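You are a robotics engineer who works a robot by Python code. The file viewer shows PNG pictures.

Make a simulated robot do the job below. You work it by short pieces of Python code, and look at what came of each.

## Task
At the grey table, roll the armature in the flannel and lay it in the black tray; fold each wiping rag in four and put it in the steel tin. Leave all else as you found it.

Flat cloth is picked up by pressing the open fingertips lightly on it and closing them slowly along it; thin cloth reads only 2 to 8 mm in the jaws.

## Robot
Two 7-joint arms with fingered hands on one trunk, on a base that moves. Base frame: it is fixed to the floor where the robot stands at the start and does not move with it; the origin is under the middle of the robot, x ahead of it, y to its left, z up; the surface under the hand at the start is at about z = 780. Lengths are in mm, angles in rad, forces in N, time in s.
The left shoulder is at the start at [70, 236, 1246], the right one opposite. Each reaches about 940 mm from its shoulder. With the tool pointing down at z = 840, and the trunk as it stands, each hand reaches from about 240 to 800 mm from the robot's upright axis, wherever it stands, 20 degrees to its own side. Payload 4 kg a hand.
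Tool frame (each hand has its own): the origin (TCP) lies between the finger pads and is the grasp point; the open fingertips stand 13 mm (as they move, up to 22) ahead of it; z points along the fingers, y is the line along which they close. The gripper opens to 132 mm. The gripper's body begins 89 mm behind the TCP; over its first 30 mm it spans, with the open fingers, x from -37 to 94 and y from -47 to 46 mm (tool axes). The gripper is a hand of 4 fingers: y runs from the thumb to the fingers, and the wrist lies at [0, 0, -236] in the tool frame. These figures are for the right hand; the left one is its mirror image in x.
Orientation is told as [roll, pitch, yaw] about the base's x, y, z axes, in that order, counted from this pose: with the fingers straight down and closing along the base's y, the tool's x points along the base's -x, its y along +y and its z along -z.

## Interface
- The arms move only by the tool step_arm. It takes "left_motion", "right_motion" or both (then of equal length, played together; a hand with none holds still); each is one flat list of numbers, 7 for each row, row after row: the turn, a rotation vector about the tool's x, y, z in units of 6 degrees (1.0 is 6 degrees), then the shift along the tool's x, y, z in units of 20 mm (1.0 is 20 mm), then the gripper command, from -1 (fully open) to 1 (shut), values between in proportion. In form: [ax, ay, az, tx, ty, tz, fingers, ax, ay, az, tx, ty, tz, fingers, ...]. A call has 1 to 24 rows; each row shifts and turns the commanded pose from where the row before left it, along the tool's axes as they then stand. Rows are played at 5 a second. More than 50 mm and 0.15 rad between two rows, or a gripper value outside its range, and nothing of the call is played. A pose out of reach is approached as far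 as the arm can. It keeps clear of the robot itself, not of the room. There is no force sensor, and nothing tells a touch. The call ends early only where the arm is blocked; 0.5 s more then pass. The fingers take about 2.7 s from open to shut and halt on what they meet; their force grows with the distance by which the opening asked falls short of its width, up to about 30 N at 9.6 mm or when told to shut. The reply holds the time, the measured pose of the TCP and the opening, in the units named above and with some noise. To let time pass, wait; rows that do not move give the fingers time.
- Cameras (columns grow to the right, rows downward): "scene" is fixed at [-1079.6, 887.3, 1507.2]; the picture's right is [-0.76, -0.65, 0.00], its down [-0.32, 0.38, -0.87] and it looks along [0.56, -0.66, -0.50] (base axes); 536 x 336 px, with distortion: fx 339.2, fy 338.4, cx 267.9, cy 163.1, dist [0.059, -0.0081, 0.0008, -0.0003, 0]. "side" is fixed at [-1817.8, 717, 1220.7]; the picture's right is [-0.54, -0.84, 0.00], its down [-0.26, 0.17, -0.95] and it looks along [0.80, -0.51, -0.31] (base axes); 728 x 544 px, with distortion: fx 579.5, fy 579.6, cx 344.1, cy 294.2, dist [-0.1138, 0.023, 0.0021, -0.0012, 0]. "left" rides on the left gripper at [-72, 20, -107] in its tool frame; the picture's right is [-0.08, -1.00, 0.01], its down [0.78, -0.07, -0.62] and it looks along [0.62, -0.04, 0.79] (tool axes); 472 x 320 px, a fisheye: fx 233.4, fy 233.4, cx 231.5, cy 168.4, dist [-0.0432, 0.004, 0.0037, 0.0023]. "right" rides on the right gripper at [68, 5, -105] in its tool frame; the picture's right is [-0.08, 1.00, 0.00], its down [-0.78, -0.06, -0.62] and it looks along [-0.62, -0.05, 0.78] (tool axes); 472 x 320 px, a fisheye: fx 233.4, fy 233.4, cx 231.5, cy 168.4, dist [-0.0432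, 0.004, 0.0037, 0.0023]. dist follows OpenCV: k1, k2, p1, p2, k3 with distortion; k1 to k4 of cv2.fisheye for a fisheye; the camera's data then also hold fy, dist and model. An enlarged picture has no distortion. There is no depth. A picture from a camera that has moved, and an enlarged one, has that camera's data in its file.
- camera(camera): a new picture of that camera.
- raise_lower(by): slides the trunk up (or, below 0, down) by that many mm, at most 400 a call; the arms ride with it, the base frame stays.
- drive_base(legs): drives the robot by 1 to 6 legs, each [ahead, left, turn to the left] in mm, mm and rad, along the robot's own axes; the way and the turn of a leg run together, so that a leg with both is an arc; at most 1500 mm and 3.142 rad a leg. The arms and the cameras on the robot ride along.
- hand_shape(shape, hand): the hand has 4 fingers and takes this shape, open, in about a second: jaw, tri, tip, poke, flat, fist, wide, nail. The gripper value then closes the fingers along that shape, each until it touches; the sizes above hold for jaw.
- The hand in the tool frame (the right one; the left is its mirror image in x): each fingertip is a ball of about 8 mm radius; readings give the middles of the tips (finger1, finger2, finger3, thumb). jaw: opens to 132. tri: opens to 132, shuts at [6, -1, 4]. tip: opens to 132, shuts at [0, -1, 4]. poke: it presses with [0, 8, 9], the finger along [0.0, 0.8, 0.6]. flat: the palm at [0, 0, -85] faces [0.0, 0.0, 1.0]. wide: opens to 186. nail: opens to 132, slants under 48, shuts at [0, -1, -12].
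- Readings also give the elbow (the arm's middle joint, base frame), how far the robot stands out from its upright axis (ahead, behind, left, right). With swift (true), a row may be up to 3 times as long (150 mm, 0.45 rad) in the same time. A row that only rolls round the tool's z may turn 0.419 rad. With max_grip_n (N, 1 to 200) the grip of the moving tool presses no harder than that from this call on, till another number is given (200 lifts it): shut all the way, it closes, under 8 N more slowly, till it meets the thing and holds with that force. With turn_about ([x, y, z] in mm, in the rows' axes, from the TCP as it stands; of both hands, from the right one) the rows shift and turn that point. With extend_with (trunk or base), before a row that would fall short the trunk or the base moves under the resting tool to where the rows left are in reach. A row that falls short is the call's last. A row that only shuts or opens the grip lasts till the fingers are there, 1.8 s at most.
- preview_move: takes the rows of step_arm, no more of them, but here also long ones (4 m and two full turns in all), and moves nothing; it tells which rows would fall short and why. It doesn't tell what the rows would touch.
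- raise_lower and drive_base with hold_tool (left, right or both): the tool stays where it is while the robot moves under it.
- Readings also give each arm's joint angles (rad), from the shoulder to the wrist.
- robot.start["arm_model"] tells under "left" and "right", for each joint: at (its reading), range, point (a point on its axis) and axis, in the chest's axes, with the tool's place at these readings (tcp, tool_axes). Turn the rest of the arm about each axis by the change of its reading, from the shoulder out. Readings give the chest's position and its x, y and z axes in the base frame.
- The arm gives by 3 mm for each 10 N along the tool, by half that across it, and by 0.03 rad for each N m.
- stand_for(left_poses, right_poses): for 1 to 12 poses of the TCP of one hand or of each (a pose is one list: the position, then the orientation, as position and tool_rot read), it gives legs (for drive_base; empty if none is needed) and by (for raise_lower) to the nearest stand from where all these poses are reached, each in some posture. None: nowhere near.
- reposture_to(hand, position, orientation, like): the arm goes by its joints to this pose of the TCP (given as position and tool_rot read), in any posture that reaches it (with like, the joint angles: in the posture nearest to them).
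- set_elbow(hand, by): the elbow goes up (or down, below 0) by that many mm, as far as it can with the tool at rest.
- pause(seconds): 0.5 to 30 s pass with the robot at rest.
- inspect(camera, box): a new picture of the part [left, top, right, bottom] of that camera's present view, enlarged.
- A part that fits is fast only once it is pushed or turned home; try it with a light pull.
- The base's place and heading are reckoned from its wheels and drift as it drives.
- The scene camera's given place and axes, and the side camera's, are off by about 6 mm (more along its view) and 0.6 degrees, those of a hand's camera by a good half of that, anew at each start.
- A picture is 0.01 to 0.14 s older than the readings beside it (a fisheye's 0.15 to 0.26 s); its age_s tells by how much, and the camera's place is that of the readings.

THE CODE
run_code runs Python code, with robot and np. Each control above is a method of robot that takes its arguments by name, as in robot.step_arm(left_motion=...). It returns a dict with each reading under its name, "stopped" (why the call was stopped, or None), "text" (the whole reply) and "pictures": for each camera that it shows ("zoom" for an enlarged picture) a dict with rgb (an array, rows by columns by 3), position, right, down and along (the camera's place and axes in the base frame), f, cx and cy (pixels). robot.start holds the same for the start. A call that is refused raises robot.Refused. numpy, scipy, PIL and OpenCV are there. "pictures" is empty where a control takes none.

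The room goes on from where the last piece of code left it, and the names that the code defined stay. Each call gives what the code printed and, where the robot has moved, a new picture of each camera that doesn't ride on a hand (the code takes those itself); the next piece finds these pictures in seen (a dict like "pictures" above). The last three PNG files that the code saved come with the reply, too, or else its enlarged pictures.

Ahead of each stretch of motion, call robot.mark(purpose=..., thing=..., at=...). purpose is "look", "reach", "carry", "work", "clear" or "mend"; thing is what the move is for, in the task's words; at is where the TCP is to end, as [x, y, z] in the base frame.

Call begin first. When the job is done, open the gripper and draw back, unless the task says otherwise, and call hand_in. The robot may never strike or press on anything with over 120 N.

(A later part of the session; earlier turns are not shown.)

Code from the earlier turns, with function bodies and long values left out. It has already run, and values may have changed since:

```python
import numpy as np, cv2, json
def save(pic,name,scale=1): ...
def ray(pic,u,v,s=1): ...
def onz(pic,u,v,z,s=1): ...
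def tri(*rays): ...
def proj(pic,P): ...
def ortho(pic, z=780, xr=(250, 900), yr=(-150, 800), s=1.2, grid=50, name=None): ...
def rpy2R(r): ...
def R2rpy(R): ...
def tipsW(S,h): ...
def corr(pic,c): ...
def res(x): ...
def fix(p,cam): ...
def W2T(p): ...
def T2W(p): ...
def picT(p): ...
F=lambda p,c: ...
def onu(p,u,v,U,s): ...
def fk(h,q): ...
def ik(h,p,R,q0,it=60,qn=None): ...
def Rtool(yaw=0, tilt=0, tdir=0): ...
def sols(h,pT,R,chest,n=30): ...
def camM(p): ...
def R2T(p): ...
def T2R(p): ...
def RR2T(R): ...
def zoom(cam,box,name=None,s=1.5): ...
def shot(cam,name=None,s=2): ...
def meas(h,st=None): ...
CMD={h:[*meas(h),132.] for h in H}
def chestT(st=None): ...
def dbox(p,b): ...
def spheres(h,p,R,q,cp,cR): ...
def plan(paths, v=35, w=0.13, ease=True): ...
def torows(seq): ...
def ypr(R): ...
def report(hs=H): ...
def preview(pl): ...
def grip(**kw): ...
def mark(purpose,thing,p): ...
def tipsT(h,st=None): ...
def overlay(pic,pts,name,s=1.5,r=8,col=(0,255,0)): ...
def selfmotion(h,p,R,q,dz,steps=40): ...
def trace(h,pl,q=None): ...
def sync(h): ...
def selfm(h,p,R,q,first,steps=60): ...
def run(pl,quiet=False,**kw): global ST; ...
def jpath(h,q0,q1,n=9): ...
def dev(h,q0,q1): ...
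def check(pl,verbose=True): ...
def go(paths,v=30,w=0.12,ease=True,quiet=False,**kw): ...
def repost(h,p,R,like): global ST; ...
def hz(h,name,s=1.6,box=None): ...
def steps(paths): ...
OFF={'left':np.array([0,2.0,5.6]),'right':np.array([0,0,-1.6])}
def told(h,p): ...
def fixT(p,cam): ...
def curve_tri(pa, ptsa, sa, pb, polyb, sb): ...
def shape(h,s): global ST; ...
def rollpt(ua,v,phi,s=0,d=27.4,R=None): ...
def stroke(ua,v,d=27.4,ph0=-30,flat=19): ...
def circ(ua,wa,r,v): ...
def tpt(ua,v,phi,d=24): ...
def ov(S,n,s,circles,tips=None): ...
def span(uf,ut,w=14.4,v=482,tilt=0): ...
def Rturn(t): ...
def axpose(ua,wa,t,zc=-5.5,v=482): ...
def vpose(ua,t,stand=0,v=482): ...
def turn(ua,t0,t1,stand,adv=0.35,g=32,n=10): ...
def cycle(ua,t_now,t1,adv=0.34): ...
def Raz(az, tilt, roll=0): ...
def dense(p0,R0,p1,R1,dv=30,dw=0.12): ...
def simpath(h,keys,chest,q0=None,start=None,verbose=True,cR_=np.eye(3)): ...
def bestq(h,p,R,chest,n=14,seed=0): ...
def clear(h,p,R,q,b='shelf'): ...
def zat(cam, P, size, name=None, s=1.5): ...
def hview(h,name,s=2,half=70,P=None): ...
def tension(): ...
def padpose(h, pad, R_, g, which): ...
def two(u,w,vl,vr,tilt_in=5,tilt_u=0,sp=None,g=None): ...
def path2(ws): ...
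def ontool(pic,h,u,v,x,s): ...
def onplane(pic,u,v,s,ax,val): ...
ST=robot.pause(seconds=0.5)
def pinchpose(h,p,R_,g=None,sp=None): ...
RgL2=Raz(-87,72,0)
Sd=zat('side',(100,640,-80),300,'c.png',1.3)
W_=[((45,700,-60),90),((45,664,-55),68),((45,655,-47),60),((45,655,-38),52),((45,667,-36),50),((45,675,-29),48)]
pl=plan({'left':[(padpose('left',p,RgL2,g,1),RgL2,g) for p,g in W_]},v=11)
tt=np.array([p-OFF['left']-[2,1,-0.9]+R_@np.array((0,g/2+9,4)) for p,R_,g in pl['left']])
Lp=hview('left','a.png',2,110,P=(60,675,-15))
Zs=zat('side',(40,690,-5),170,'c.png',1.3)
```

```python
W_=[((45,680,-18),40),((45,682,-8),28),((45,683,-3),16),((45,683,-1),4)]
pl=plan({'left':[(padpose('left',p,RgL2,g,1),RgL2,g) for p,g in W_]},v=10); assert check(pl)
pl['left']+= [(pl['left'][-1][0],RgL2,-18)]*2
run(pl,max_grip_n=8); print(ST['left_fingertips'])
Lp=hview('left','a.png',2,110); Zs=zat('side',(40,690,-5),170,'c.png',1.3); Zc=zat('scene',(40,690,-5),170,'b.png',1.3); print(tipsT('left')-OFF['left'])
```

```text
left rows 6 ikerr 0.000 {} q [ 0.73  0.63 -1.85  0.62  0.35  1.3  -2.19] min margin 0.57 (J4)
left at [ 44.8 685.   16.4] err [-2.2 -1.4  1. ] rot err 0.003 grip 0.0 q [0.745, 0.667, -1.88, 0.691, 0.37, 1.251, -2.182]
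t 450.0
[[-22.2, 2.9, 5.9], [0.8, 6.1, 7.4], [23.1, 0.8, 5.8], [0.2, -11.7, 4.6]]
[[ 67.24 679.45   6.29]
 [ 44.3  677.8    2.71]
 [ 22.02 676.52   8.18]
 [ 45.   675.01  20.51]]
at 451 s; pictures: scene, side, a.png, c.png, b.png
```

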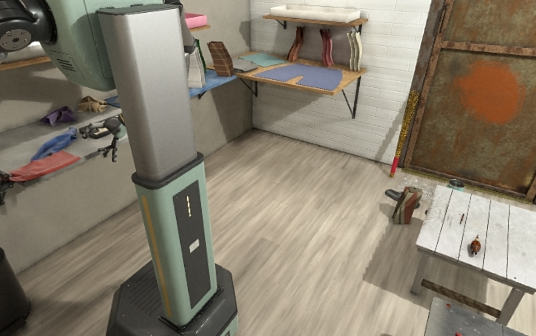

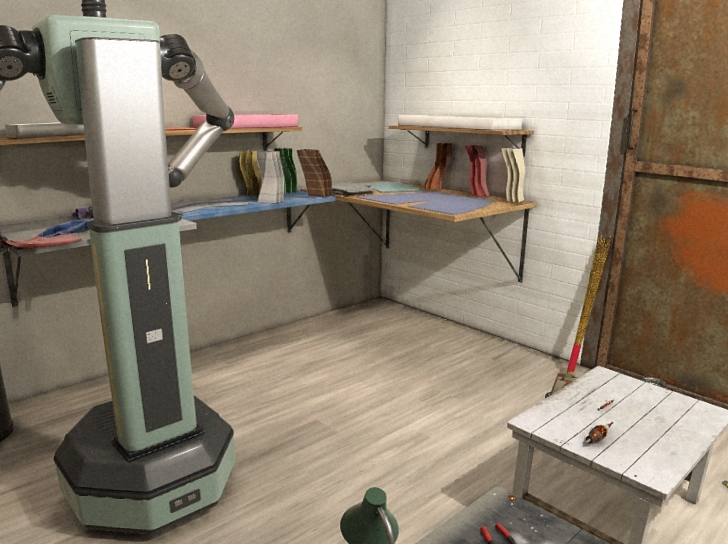

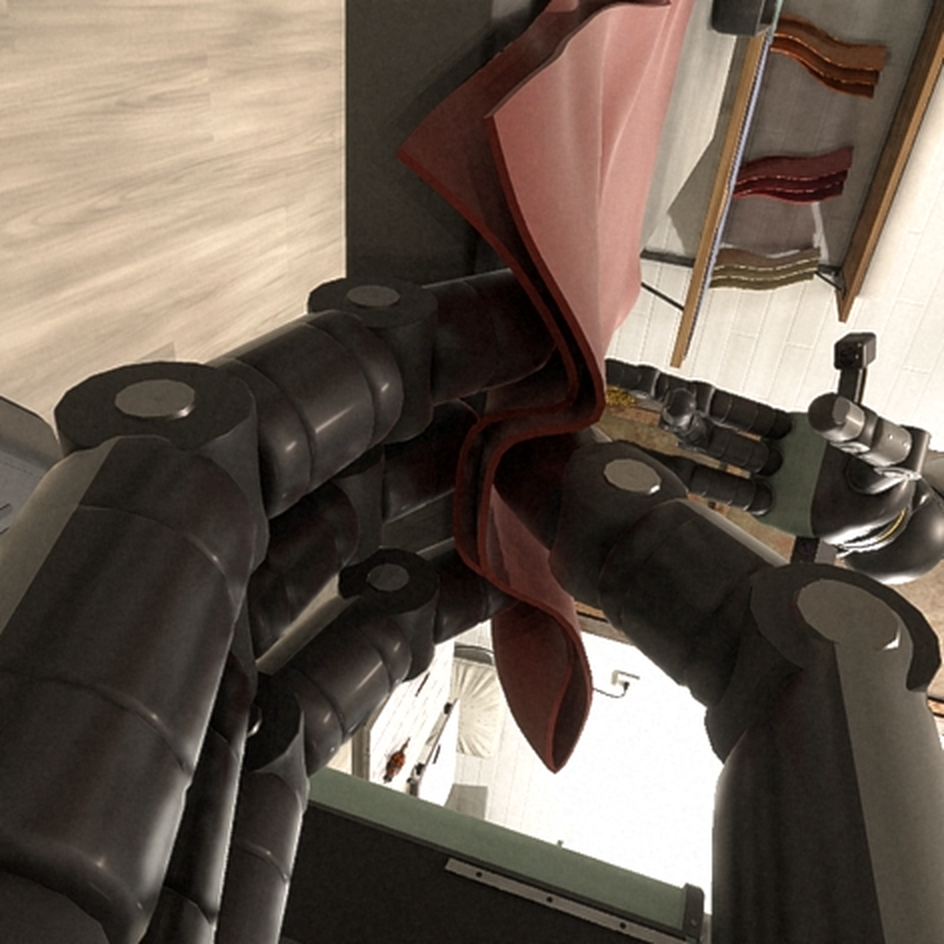

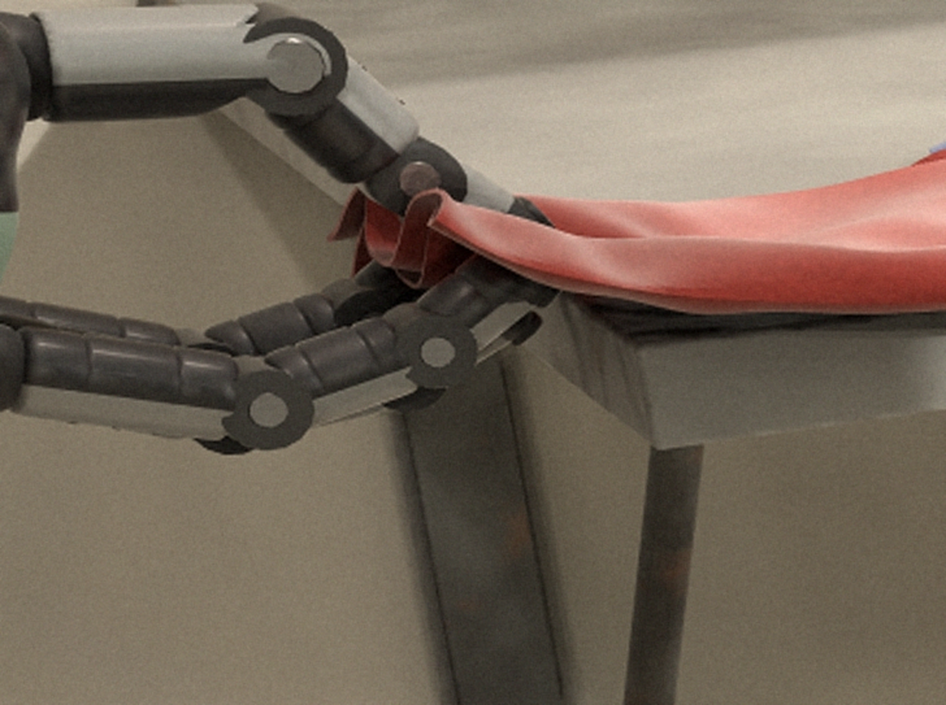

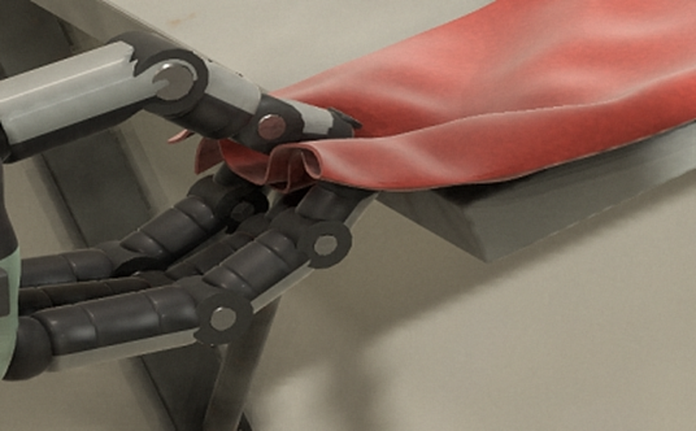

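```python
def Rfold(t,az=-90): return Raz(az,t,0)
mark('work','red wiping rag',(45,483,22))
A_=[((45,672,40),62,-88),((45,648,72),48,-89),((45,612,92),32,-90),((45,572,96),18,-90),((45,532,80),6,-90),((45,505,54),-4,-90)]
go({'left':[pinchpose('left',p,Rfold(t,az)) for p,t,az in A_]},v=24,w=0.11)
print(ST['left_fingertips'])
Lp=shot('left','a.png',2.2); Zs=zat('side',(40,520,35),220,'c.png',1.3); Zc=zat('scene',(40,520,35),220,'b.png',1.3)
```

```text
left rows 14 ikerr 0.001 {} q [ 1.61 -0.03 -2.45  1.46 -0.77  0.13 -1.62] min margin 0.03 (J3)
left at [ 44.6 506.   63.3] err [-2.4 -1.8  0.6] rot err 0.006 grip 0.0 q [1.47, 0.098, -2.169, 1.436, -1.025, -0.045, -1.775]
t 454.7
[[-22.8, -2.4, 3.4], [-0.1, 8.0, 8.4], [22.6, -4.9, 4.9], [-0.7, -9.9, 4.5]]
at 455 s; pictures: scene, side, a.png, c.png, b.png
```

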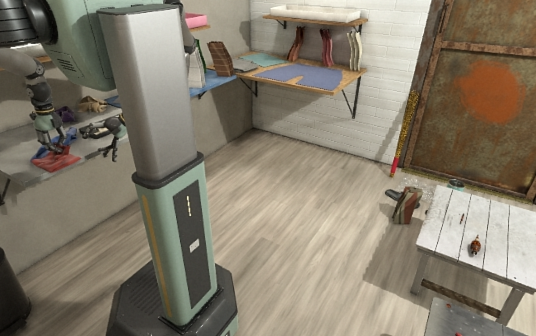

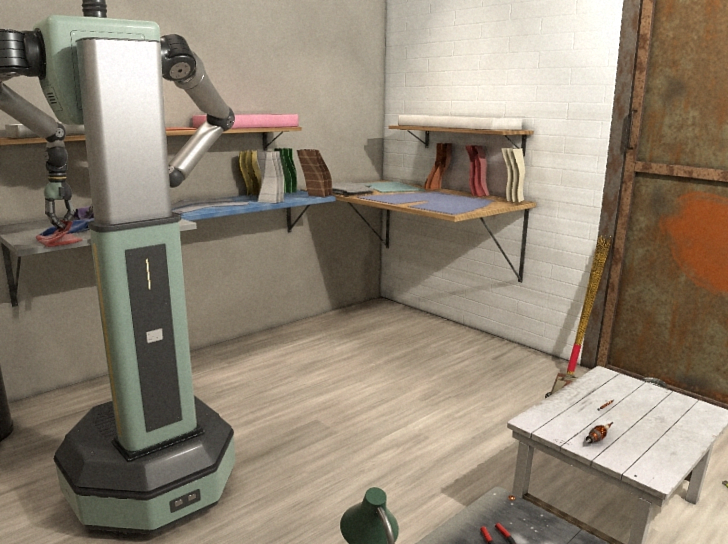

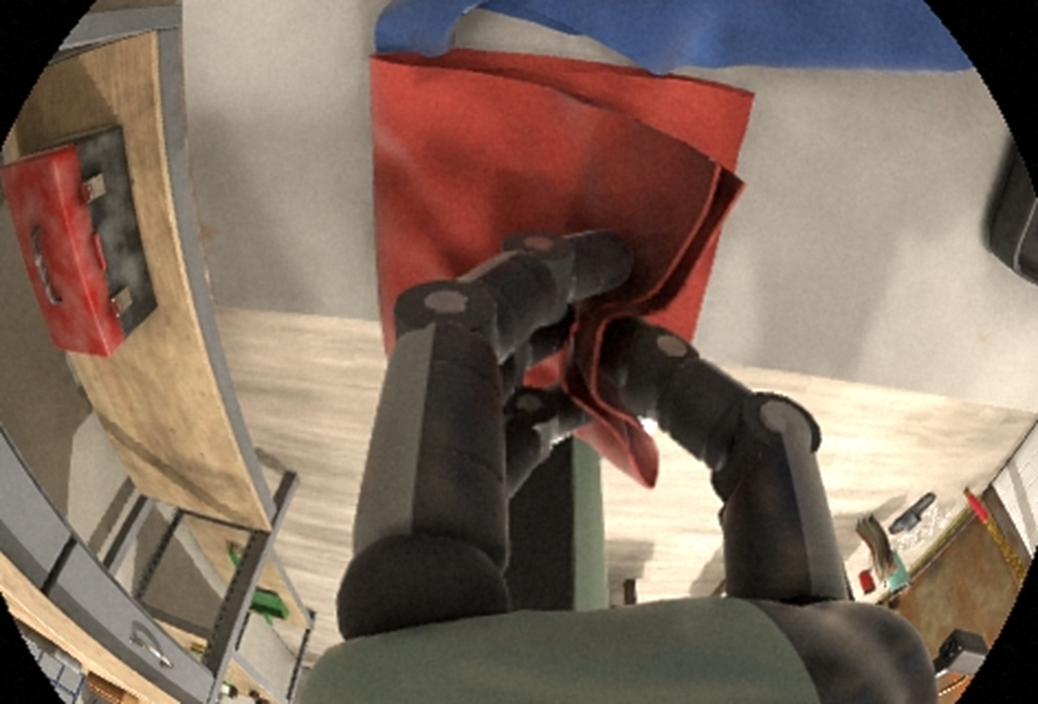

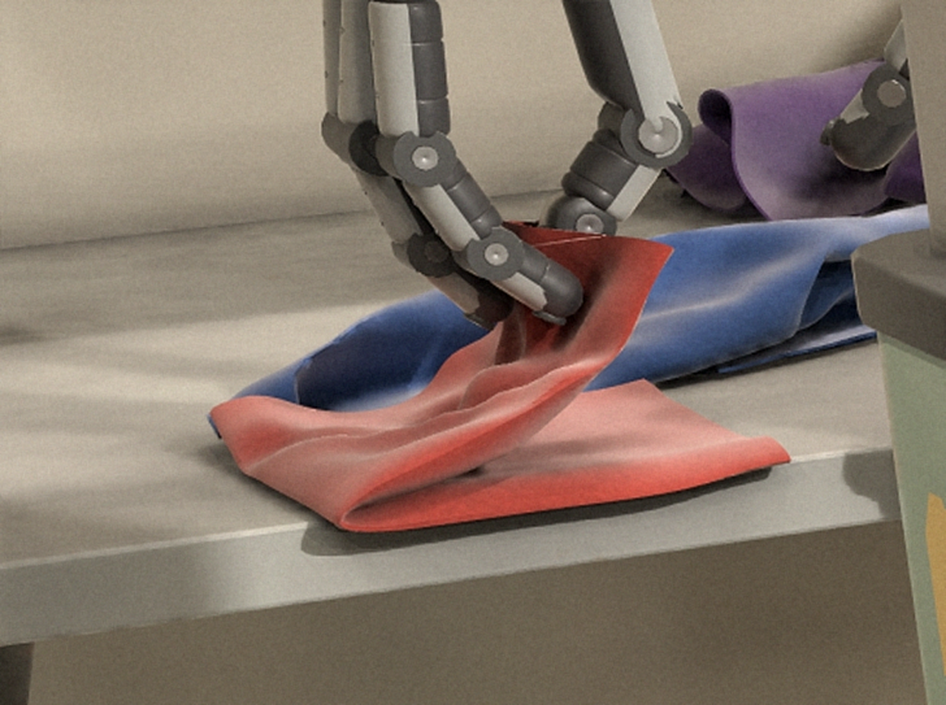

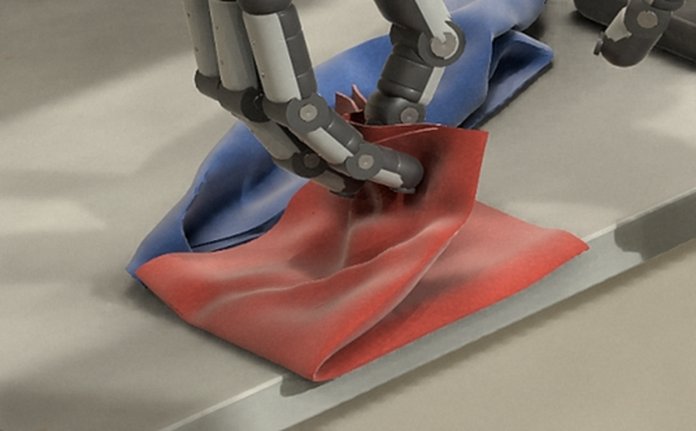

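```python
print('right edge',[onz(Lp,u,v,5,2.2).round(1) for u,v in [(754,94),(696,340)]])
print('crease',[onz(Lp,u,v,8,2.2).round(1) for u,v in [(372,57),(376,200),(386,345)]])
print('table front',[onz(Lp,u,v,0,2.2).round(1) for u,v in [(230,308),(370,320),(720,350),(900,385)]])
print('side: right corners',onz(Zs,642,381,5,1.3).round(1),onz(Zs,790,461,2,1.3).round(1),'crease',onz(Zs,340,524,3,1.3).round(1),onz(Zs,212,410,12,1.3).round(1))
print('front top corner',tri(ray(Lp,654,487,2.2),ray(Zs,672,246,1.3)))
print(tipsT('left')-OFF['left'])
```

```text
right edge [array([114.4, 455.9,   5. ]), array([ 19.8, 454. ,   5. ])]
crease [array([111.2, 574.8,   8. ]), array([ 62.1, 573.3,   8. ]), array([  3.1, 572.1,   8. ])]
table front [array([  8.4, 649.2,   0. ]), array([  8.7, 580.9,   0. ]), array([ 13.7, 440.3,   0. ]), array([  9.8, 332.9,   0. ])]
side: right corners [120.9 454.    5. ] [-13.9 451.3   2. ] crease [-21.1 577.7   3. ] [124.9 575.5  12. ]
front top corner (array([  2.72, 473.02,  66.21]), [2.3, 2.3])
[[ 67.41 501.82  54.22]
 [ 44.72 512.55  49.91]
 [ 22.02 499.42  52.36]
 [ 45.32 494.41  52.48]]
at 455 s; pictures: none, as the robot has not moved
```

```python
mark('work','red wiping rag',(45,481,21))
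go({'left':[pinchpose('left',(45,491,36),Rfold(-10)),pinchpose('left',(45,481,22),Rfold(-14))]},v=14,w=0.08)
p0=CMD['left'][0]
mark('clear','red wiping rag',(45,464,70))
run(steps({'left':[(p0,None,6),(p0+[0,-5,1],None,18),(p0+[0,-11,4],None,30),(p0+[0,-16,8],None,42),(p0+[0,-18,18],None,52),(p0+[0,-18,40],None,58)]}))
Lp=shot('left','a.png',2.2); Zs=zat('side',(40,510,25),220,'c.png',1.3); Zc=zat('scene',(40,510,25),220,'b.png',1.3)
```

```text
left rows 5 ikerr 0.001 {} q [ 1.36 -0.16 -2.25  1.09 -1.14  0.04 -1.8 ] min margin 0.24 (J2)
left at [ 44.9 481.6  32.1] err [-2.1 -1.5  1.5] rot err 0.005 grip 0.0 q [1.37, -0.164, -2.243, 1.119, -1.152, 0.026, -1.773]
t 456.2
left at [ 45.1 463.8  71.4] err [-1.9 -1.2  0.8] rot err 0.007 grip 41.4 q [1.442, -0.175, -2.187, 1.178, -1.215, 0.049, -1.733]
t 458.6
at 459 s; pictures: scene, side, a.png, c.png, b.png
```

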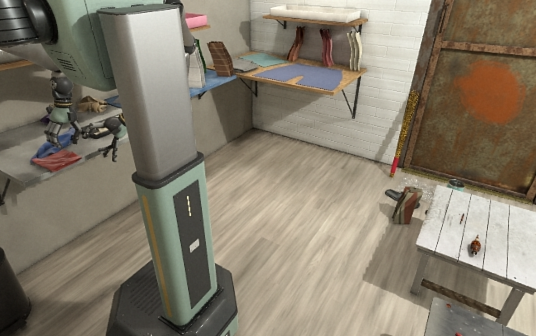

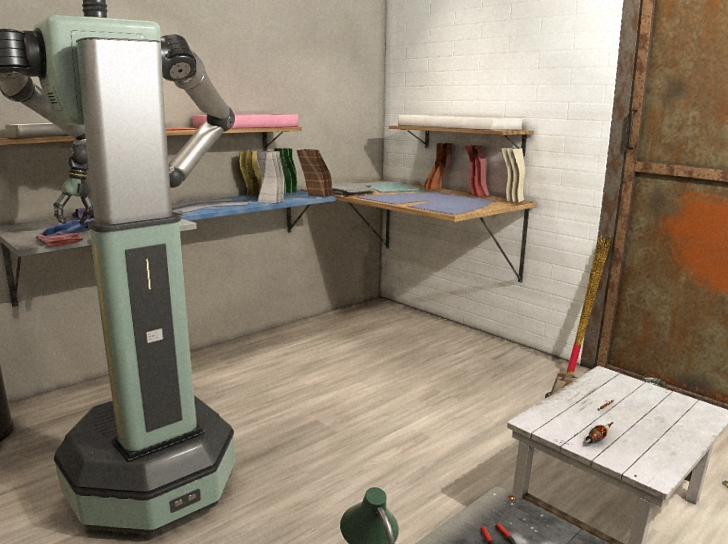

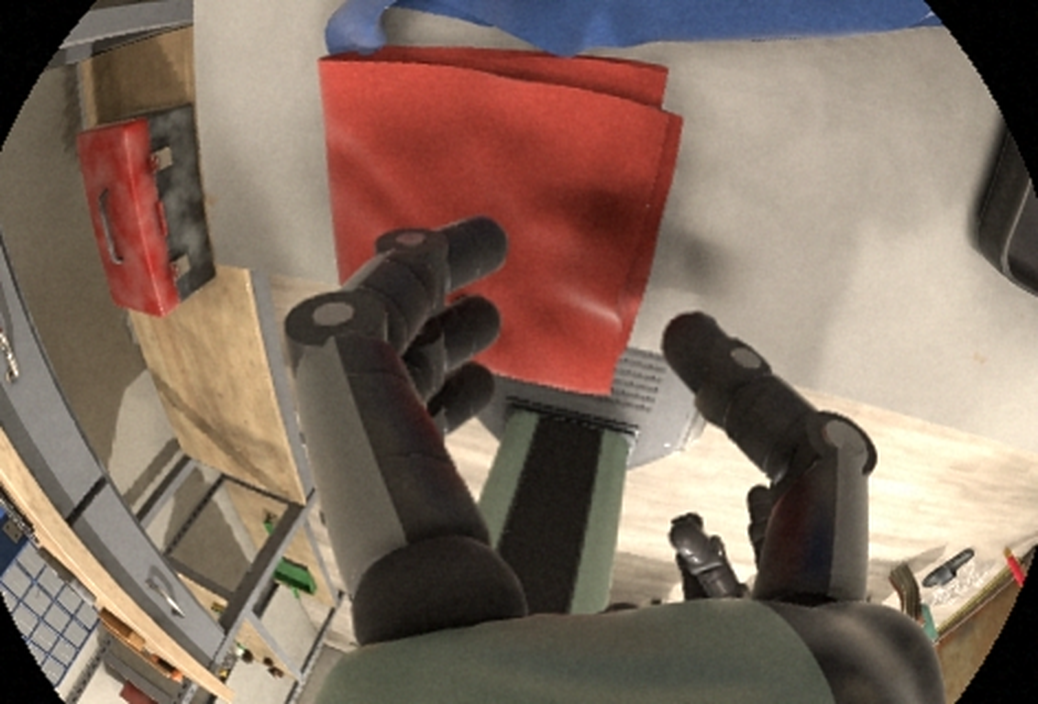

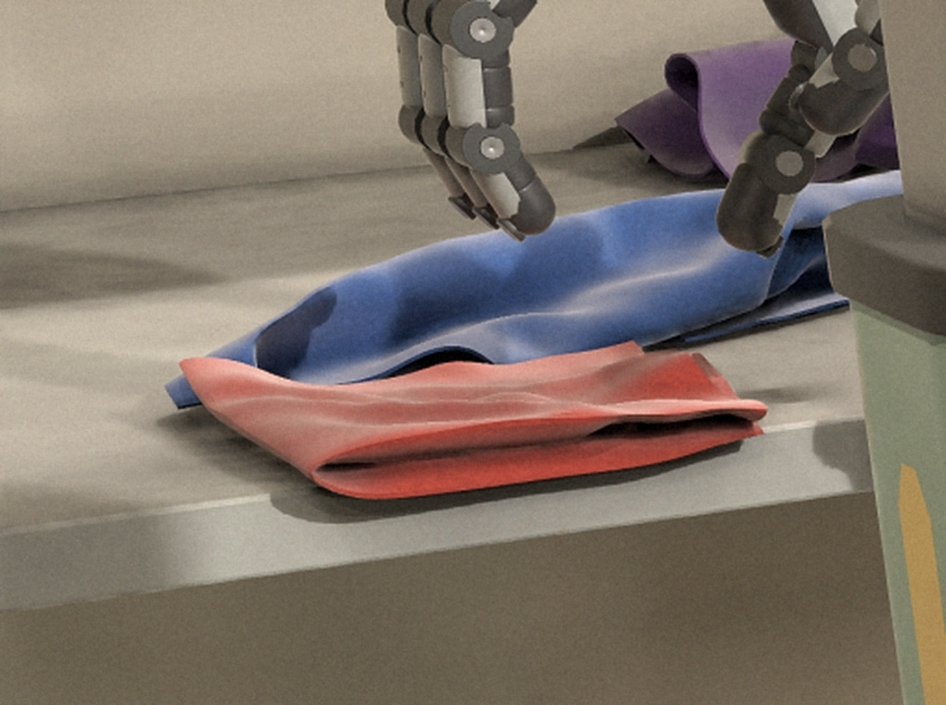

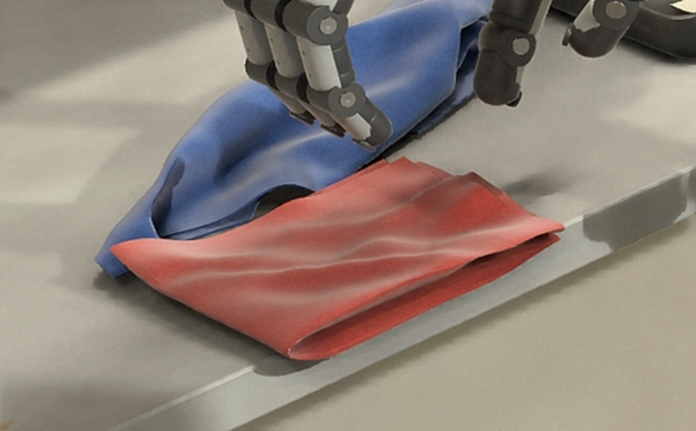

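```python
Zc=zat('scene',(200,420,10),330,'a.png',1.6); Zs=zat('side',(200,420,10),260,'b.png',1.3); Rp=shot('right','c.png',2.2)
print('packet',[onz(Lp,u,v,w,2.2).round(1) for u,v,w in [(320,60,18),(668,68,5),(683,118,10),(612,392,12),(340,280,8)]], 'front edge',[onz(Lp,u,v,0,2.2).round(1) for u,v in [(300,277),(640,349)]])
```

```text
packet [array([111.5, 569.2,  18. ]), array([116.6, 453.4,   5. ]), array([101.4, 446.5,  10. ]), array([ -7.3, 450. ,  12. ]), array([ 16.5, 571. ,   8. ])] front edge [array([  9.5, 599.5,   0. ]), array([  7.7, 442.6,  -0. ])]
at 459 s; pictures: a.png, b.png, c.png
```

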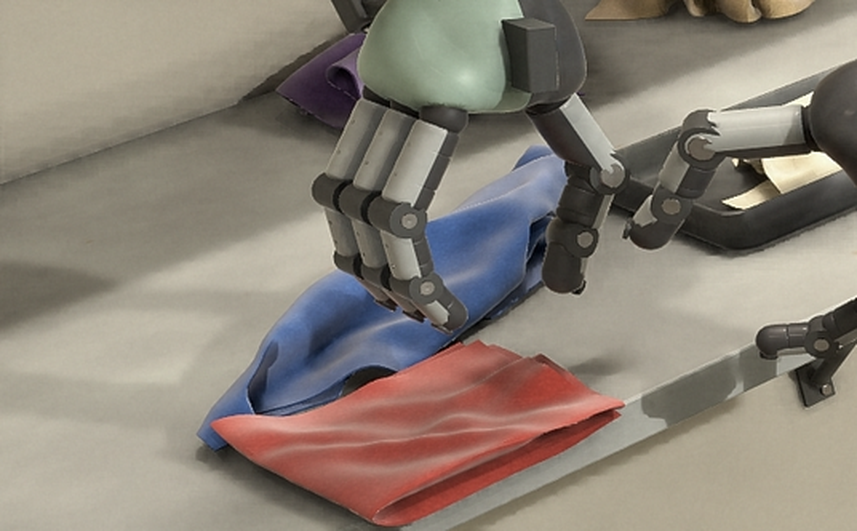

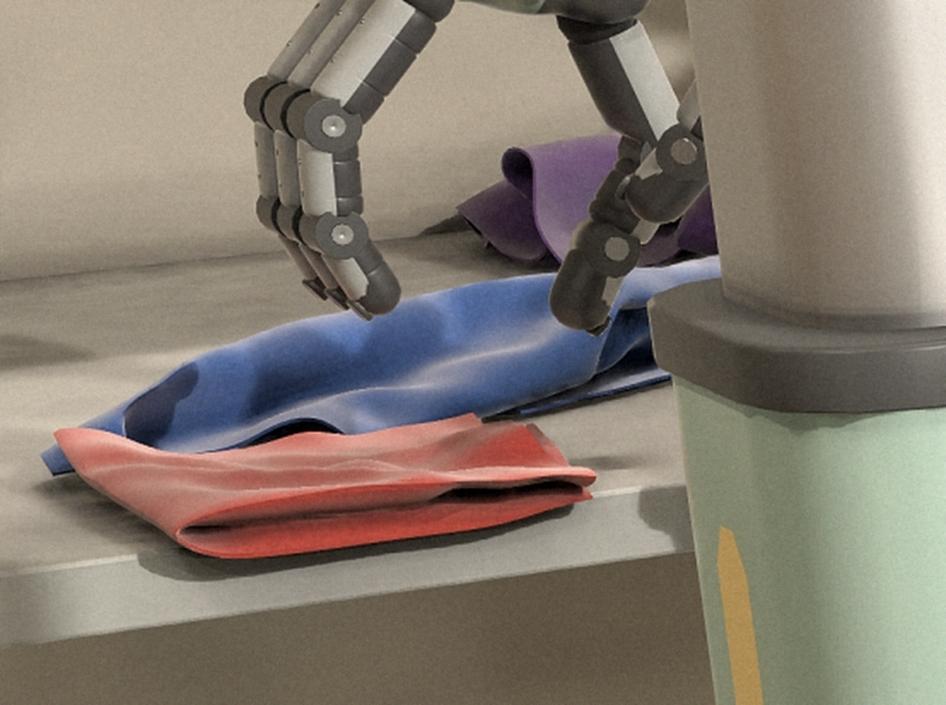

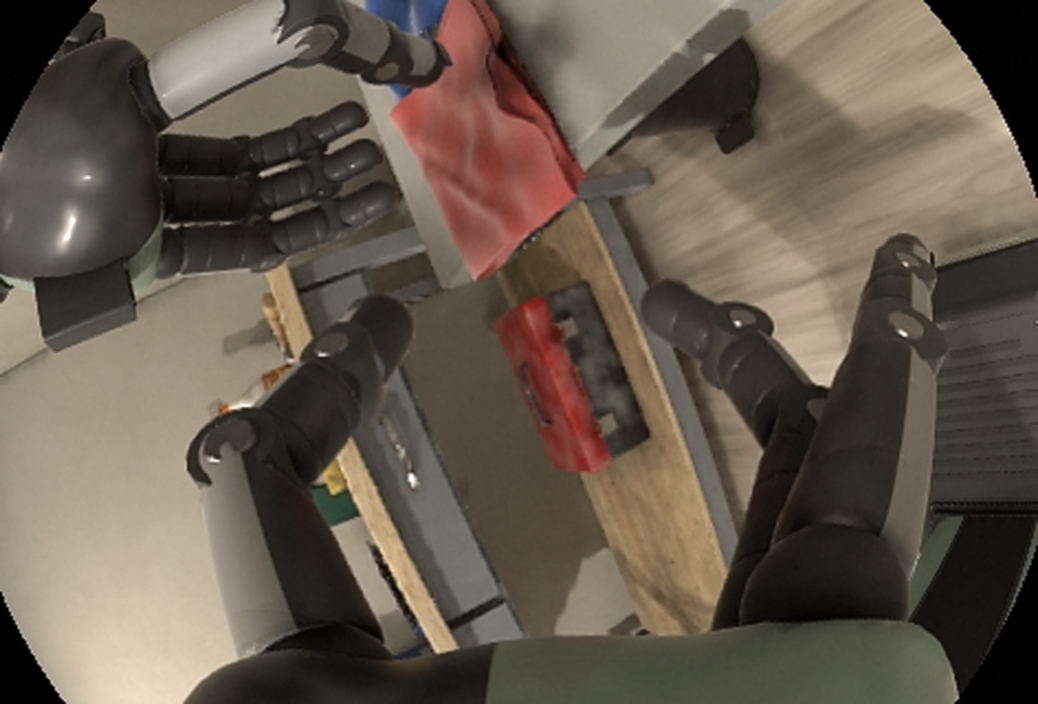

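```python
Zc=zat('scene',(230,350,15),170,'a.png',1.6)
f=shot('left'); print(proj(f,np.array([[250,340,15],[200,380,15],[135,415,3.]])))
Zl=zoom('left',[300,0,472,90],'b.png',1.6)
print([onz(Zc,u,v,w,1.6).round() for u,v,w in [(430,200,20)]])
```

```text
[[473.07 -77.23]
 [419.72 -41.87]
 [358.91  21.42]]
[array([256., 331.,  20.])]
at 459 s; pictures: a.png, b.png
```

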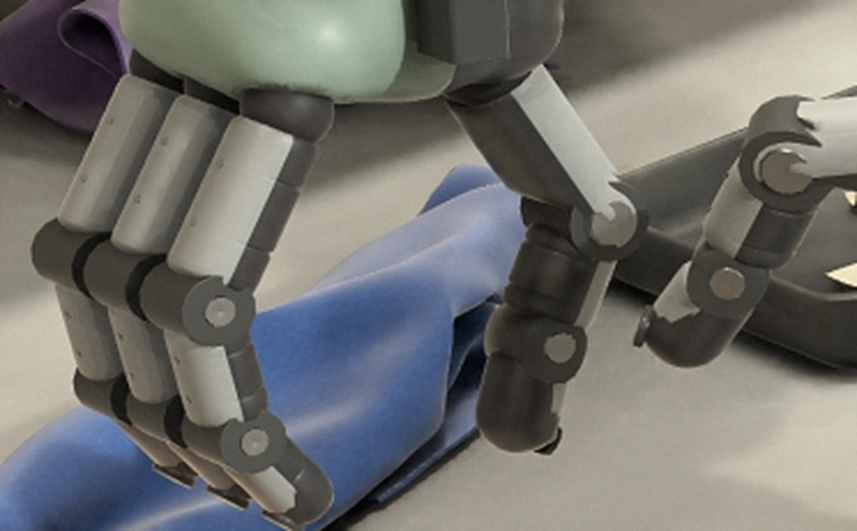

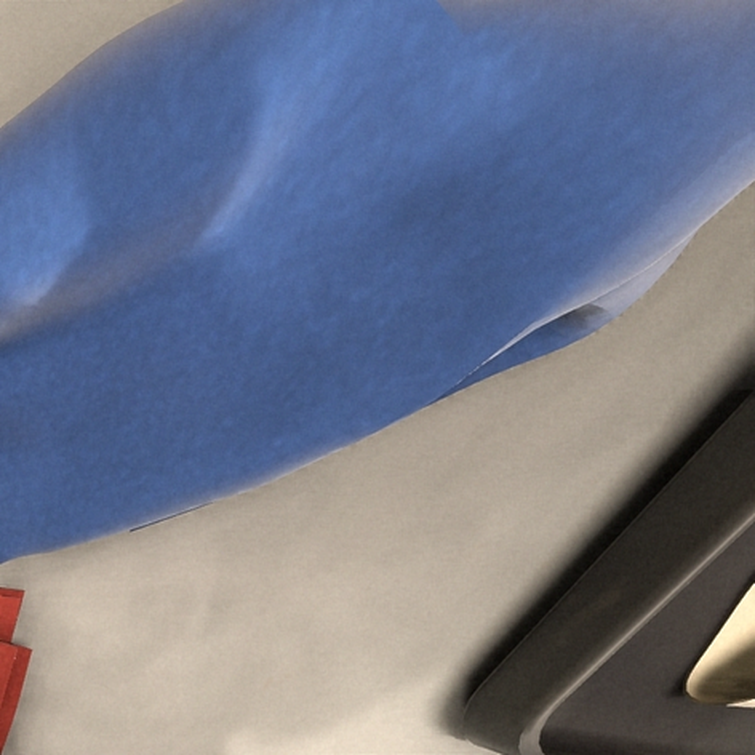

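```python
RpL=Rfold(10); RbR=Rtool(120,22,15)
pL=[((50,490,78),Rfold(0),90),(padpose('left',(54,594,38),RpL,132,1),RpL,132),(None,None,None),(None,None,None)]
pR=[((-55,385,85),Raz(50,52,0),62),((-5,340,125),Rtool(135,38,45),66),((110,330,140),Rtool(125,26,25),70),((205,350,112),RbR,72)]
pl=plan({'left':pL,'right':pR},v=36,w=0.125); ok=check(pl); assert ok
mark('reach','blue wiping rag',(235,360,15)); run(pl)
Rp=shot('right','a.png',2.2); Zc=zat('scene',(230,350,15),200,'b.png',1.6); Zr=hview('right','c.png',1.6,75,P=(240,350,15))
```

```text
left rows 14 ikerr 0.001 {} q [ 1.44  0.34 -2.14  1.52 -0.79 -0.02 -1.97] min margin 0.23 (J2)
right rows 14 ikerr 0.000 {} q [ 1.39  0.41 -1.9   1.36 -0.84 -0.32 -1.2 ] min margin 0.36 (J4)
left at [ 54.5 523.   60.4] err [-1.5 -0.8  0.7] rot err 0.003 grip 132.0 q [1.443, 0.346, -2.133, 1.541, -0.799, -0.04, -1.957]
right at [203.3 348.  112.5] err [-1.7 -2.   0.5] rot err 0.006 grip 70.8 q [1.393, 0.445, -1.899, 1.407, -0.833, -0.335, -1.194]
t 462.0
at 462 s; pictures: scene, side, a.png, b.png, c.png
```

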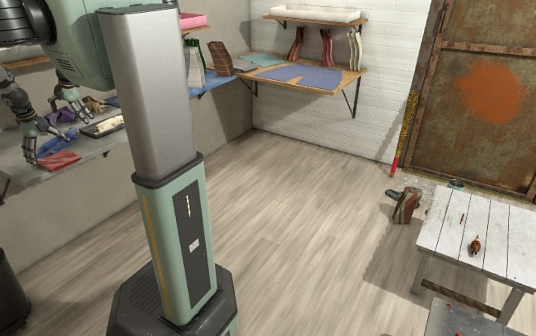

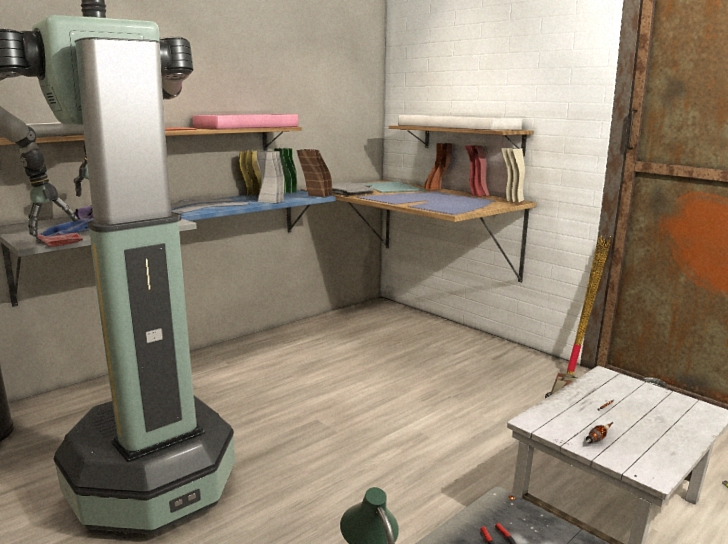

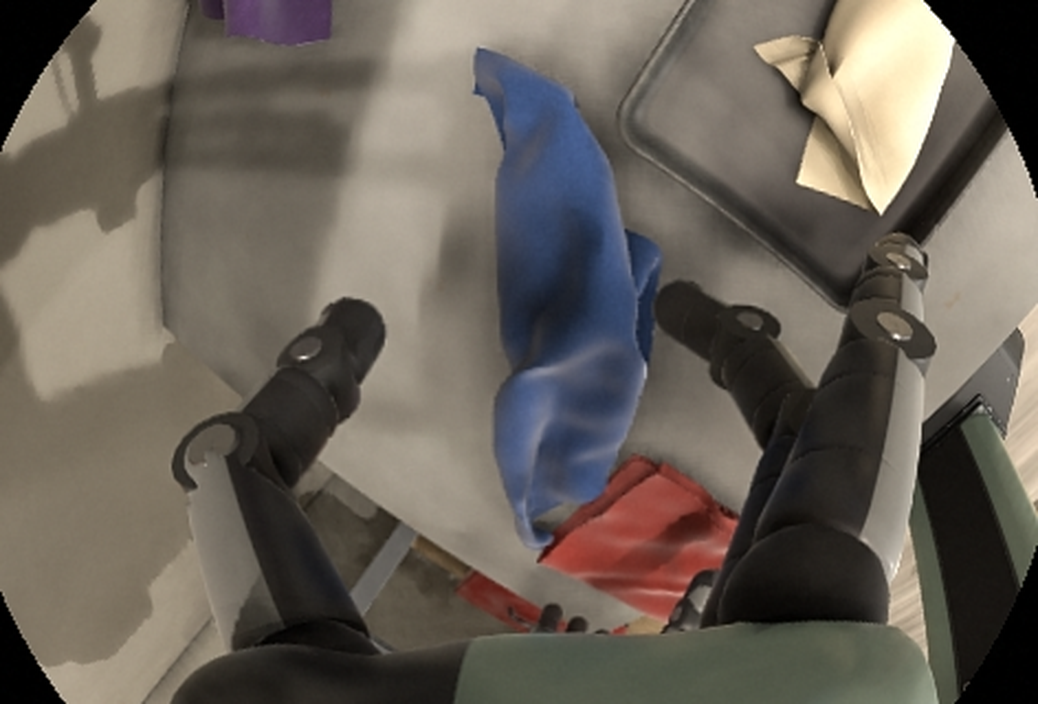

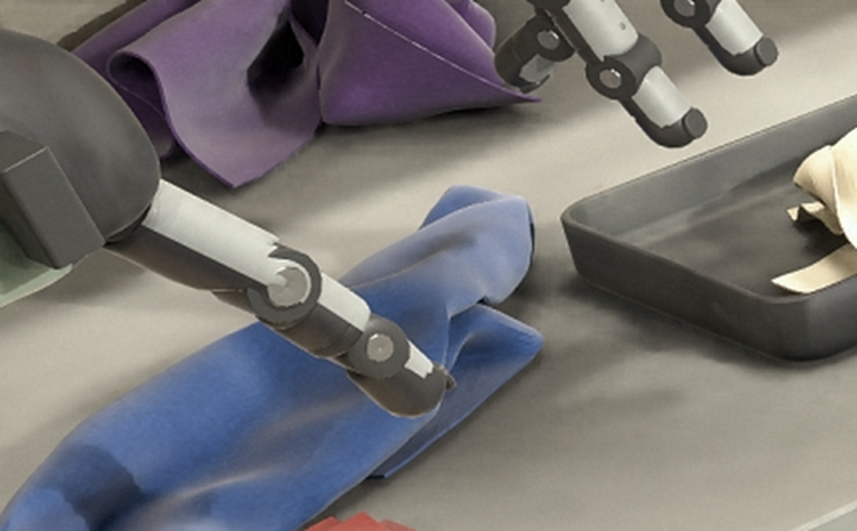

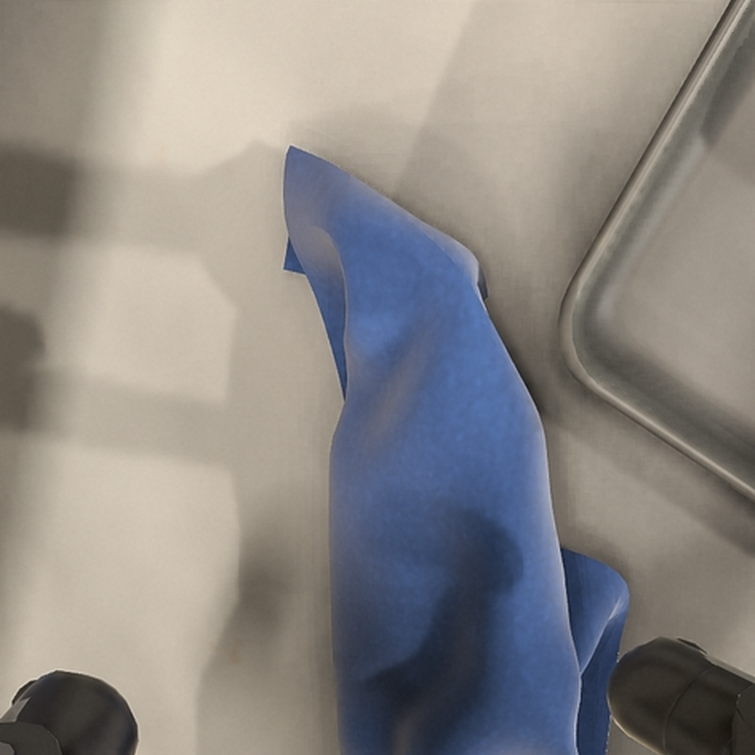

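```python
print('end',tri(ray(Zr,290,147,1.6),ray(Zc,450,186,1.6)))
print('tip',onz(Zr,284,269,2,1.6).round(1))
print('right bend',tri(ray(Zr,478,262,1.6),ray(Zc,528,200,1.6)))
for nme,uv in dict(L1=(345,400),R1=(543,425),L0=(345,300),R0=(490,305),L2=(332,520),R2=(555,520)).items(): print(nme,onz(Zr,*uv,10,1.6).round(1))
print('link',onz(Rp,545,545,10,2.2).round(1),'tray corner',onz(Zr,565,330,24,1.6).round(1))
curve_tri(Zr,[(350,280),(350,340),(350,400),(345,460),(345,560)],1.6,Zc,[(450,186),(425,225),(370,250),(335,285),(250,328),(150,365),(70,430)],1.6)
print('red',[onz(Rp,u,v,8,2.2).round() for u,v in [(635,456),(665,465),(540,562)]])
```

```text
end (array([283.16, 307.39,  14.58]), [1.2, 1.2])
tip [280.2 329.8   2. ]
right bend (array([237.01, 306.09,  20.62]), [1.7, 1.7])
L1 [252.6 344.6  10. ]
R1 [209.7 325.9  10. ]
L0 [261.4 326.3  10. ]
R0 [232.1 311.8  10. ]
L2 [243.5 371.6  10. ]
R2 [196.2 341.6  10. ]
link [116.1 559.1  10. ] tray corner [214.4 305.9  24. ]
(350, 280) [257.7 319.6  25.7] [1.3, 1.3]
(350, 340) [252.4 328.4  24.8] [0.0, 0.0]
(350, 400) [248.5 340.3  20.7] [0.0, 0.0]
(345, 460) [243.6 351.6  22.4] [0.1, 0.1]
(345, 560) [233.7 373.1  21.3] [0.0, 0.0]
red [array([119., 449.,   8.]), array([102., 442.,   8.]), array([107., 584.,   8.])]
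at 462 s; pictures: none, as the robot has not moved
```

```python
RbR=Rtool(82,12,82)
pg=told('right',(222,347,16))+[1.2,1.5,-0.5]
pl=plan({'right':[(pg+[-4,-6,45],Rtool(88,12,65),64),(pg,RbR,62)]},v=22,w=0.12); ok=check(pl)
p,R_,g=pl['right'][-1]; print(np.array([p-OFF['right']+R_@np.array(t) for t in [(-23,103,-12),(0,g/2+9,5),(23,103,-12),(0,-g/2-9,4)]]).round())
assert ok
mark('reach','blue wiping rag',pg); run(pl)
Rp=shot('right','a.png',2.2); Zc=zat('scene',(210,350,15),200,'b.png',1.6)
```

```text
right rows 9 ikerr 0.001 {'shelf': (31, 'j5', 7), 'tin': (35, 'j5', 7)} q [ 1.18 -0.08 -2.33  0.24 -0.74  0.66 -0.67] min margin 0.21 (J4)
[[124. 383.  32.]
 [184. 355.  11.]
 [118. 338.  22.]
 [263. 344.  12.]]
right at [223.7 347.1  14.1] err [ 0.5 -1.4  0.2] rot err 0.003 grip 62.1 q [1.189, -0.054, -2.239, 0.276, -0.792, 0.602, -0.738]
t 464.3
at 464 s; pictures: scene, side, a.png, b.png
```

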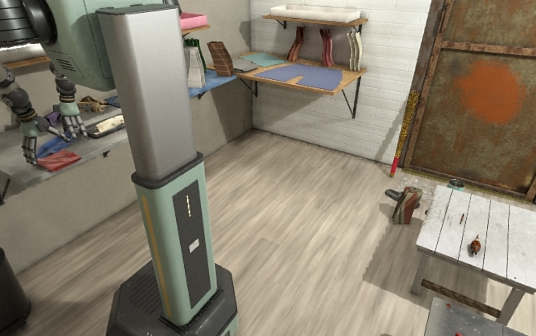

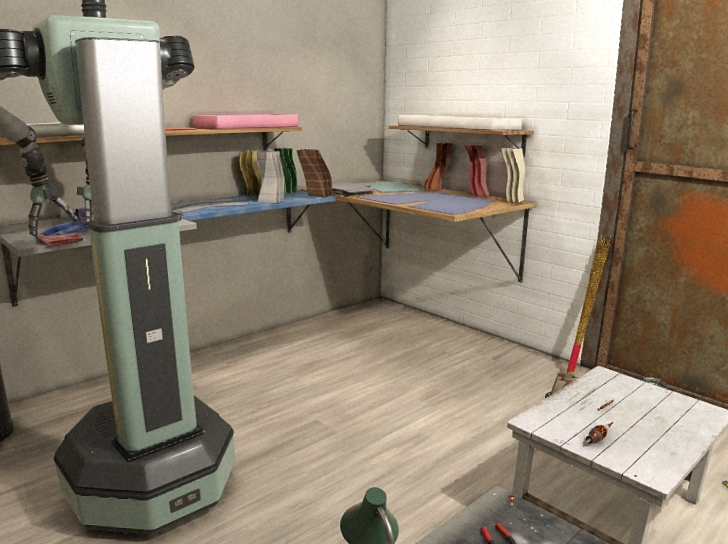

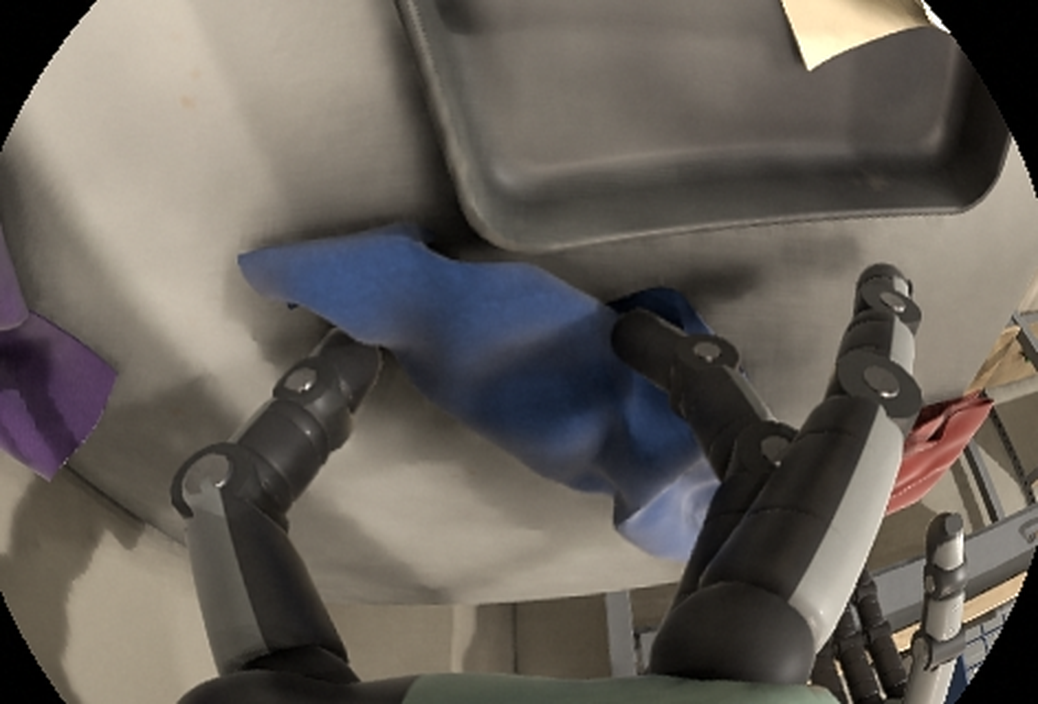

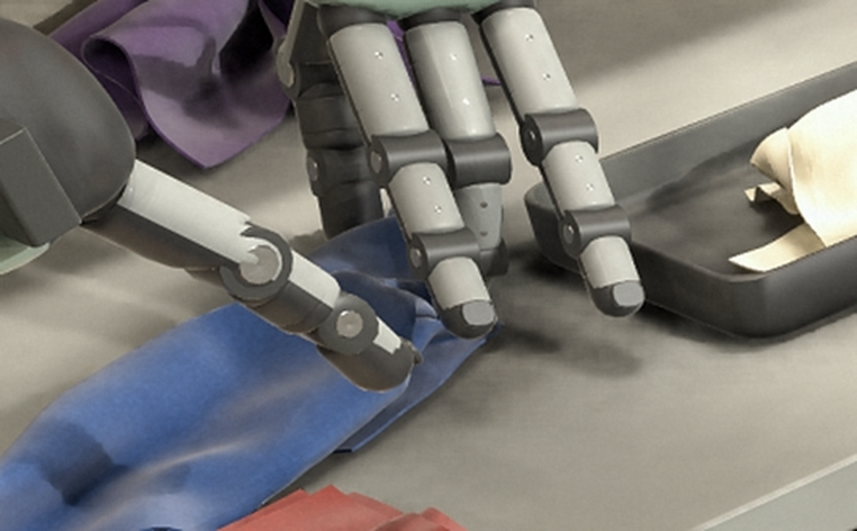

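```python
p0=CMD['right'][0]
run(steps({'right':[(p0,None,40),(p0,None,20),(p0+[0,0,2],None,0),(p0+[0,0,3],None,-18),(p0+[0,0,3],None,-18)]}),max_grip_n=14)
print(ST['right_fingertips'])
pL=[(padpose('left',(56,592,11),RpL,132,1),RpL,132),(padpose('left',(53,545,10.5),RpL,132,1),RpL,132),(padpose('left',(48,487,10.5),RpL,132,1),RpL,132)]
pR=[((222,360,55),Rtool(82,15,55),None),((225,360,100),Rtool(80,23,35),None),((228,358,135),Rtool(76,28,28),None)]
pl=plan({'left':pL,'right':pR},v=14,w=0.1); ok=check(pl); print(ok)
Rp=hview('right','a.png',1.6,100)
```

```text
right at [223.8 346.5  16.1] err [ 0.6 -2.  -0.8] rot err 0.002 grip 10.8 q [1.194, -0.042, -2.199, 0.29, -0.819, 0.569, -0.768]
t 466.4
[[22.5, 83.8, 1.6], [0.0, 4.9, 1.4], [-22.9, 88.2, -0.9], [-0.3, -12.0, 1.5]]
left rows 12 ikerr 0.001 {} q [ 1.34  0.06 -2.1   1.28 -0.82 -0.02 -1.89] min margin 0.41 (J3)
right rows 12 ikerr 0.001 {'shelf': (32, 'j5', 2), 'tin': (36, 'j5', 2)} q [ 1.18  0.52 -1.52  1.37 -0.85 -0.41 -0.7 ] min margin 0.22 (J4)
True
at 466 s; pictures: scene, side, a.png
```

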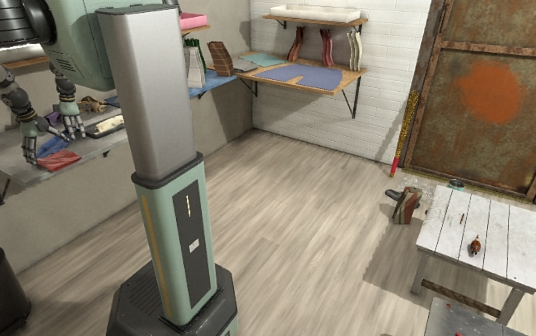

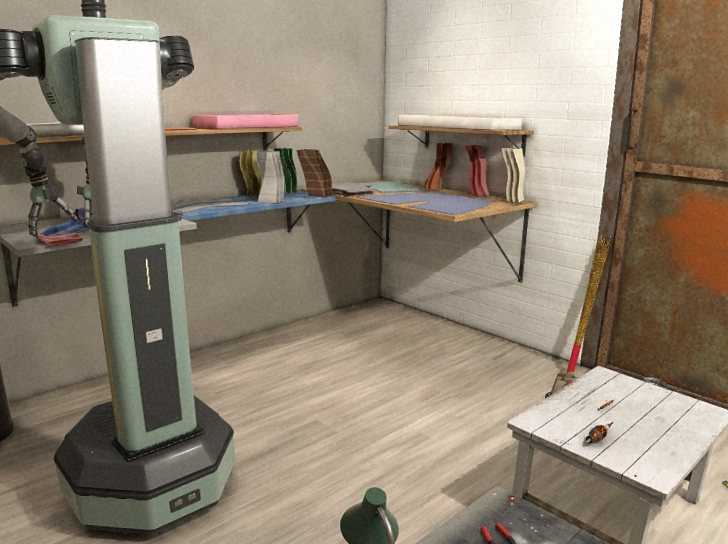

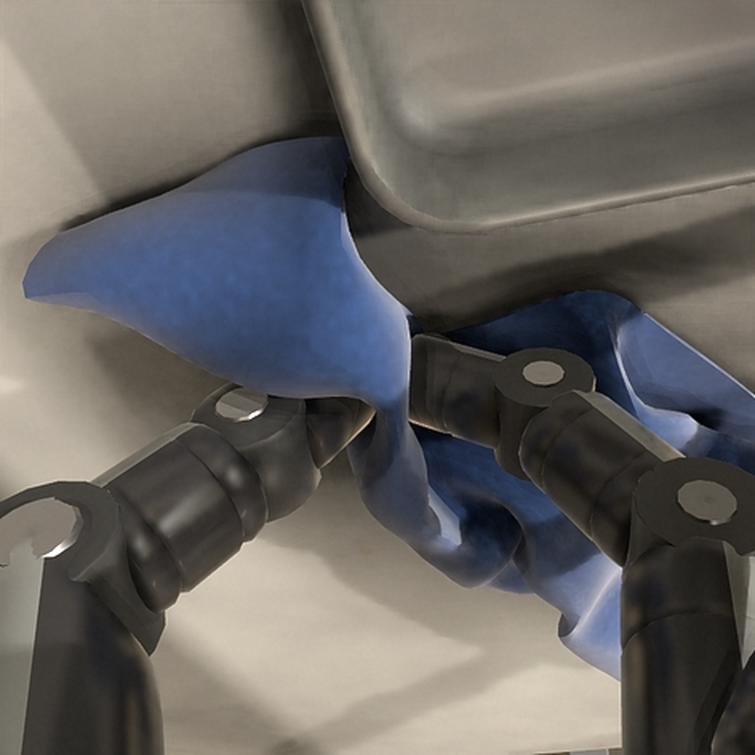

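```python
mark('work','red wiping rag',(48,416,25))
go({'left':pL[:2],'right':pR[:2]},v=14,w=0.1)
Lp=shot('left','a.png',2.2); Zc=zat('scene',(100,460,25),300,'b.png',1.6); Zs=zat('side',(60,520,25),220,'c.png',1.3)
```

```text
left rows 8 ikerr 0.001 {} q [ 1.36  0.2  -2.13  1.38 -0.79 -0.03 -1.95] min margin 0.41 (J3)
right rows 8 ikerr 0.001 {'shelf': (31, 'j5', 2), 'tin': (36, 'j5', 2)} q [ 1.18  0.44 -1.56  1.2  -0.88 -0.29 -0.8 ] min margin 0.22 (J4)
left at [ 52.4 473.6  32.4] err [-2.6 -1.2  0.2] rot err 0.003 grip 132.0 q [1.367, 0.206, -2.119, 1.401, -0.794, -0.045, -1.936]
right at [223.7 358.6 100.4] err [-1.3 -1.4  0.4] rot err 0.004 grip 8.7 q [1.274, 0.454, -1.73, 1.25, -0.803, -0.22, -0.686]
t 469.2
at 473 s; pictures: scene, side, a.png, b.png, c.png
```

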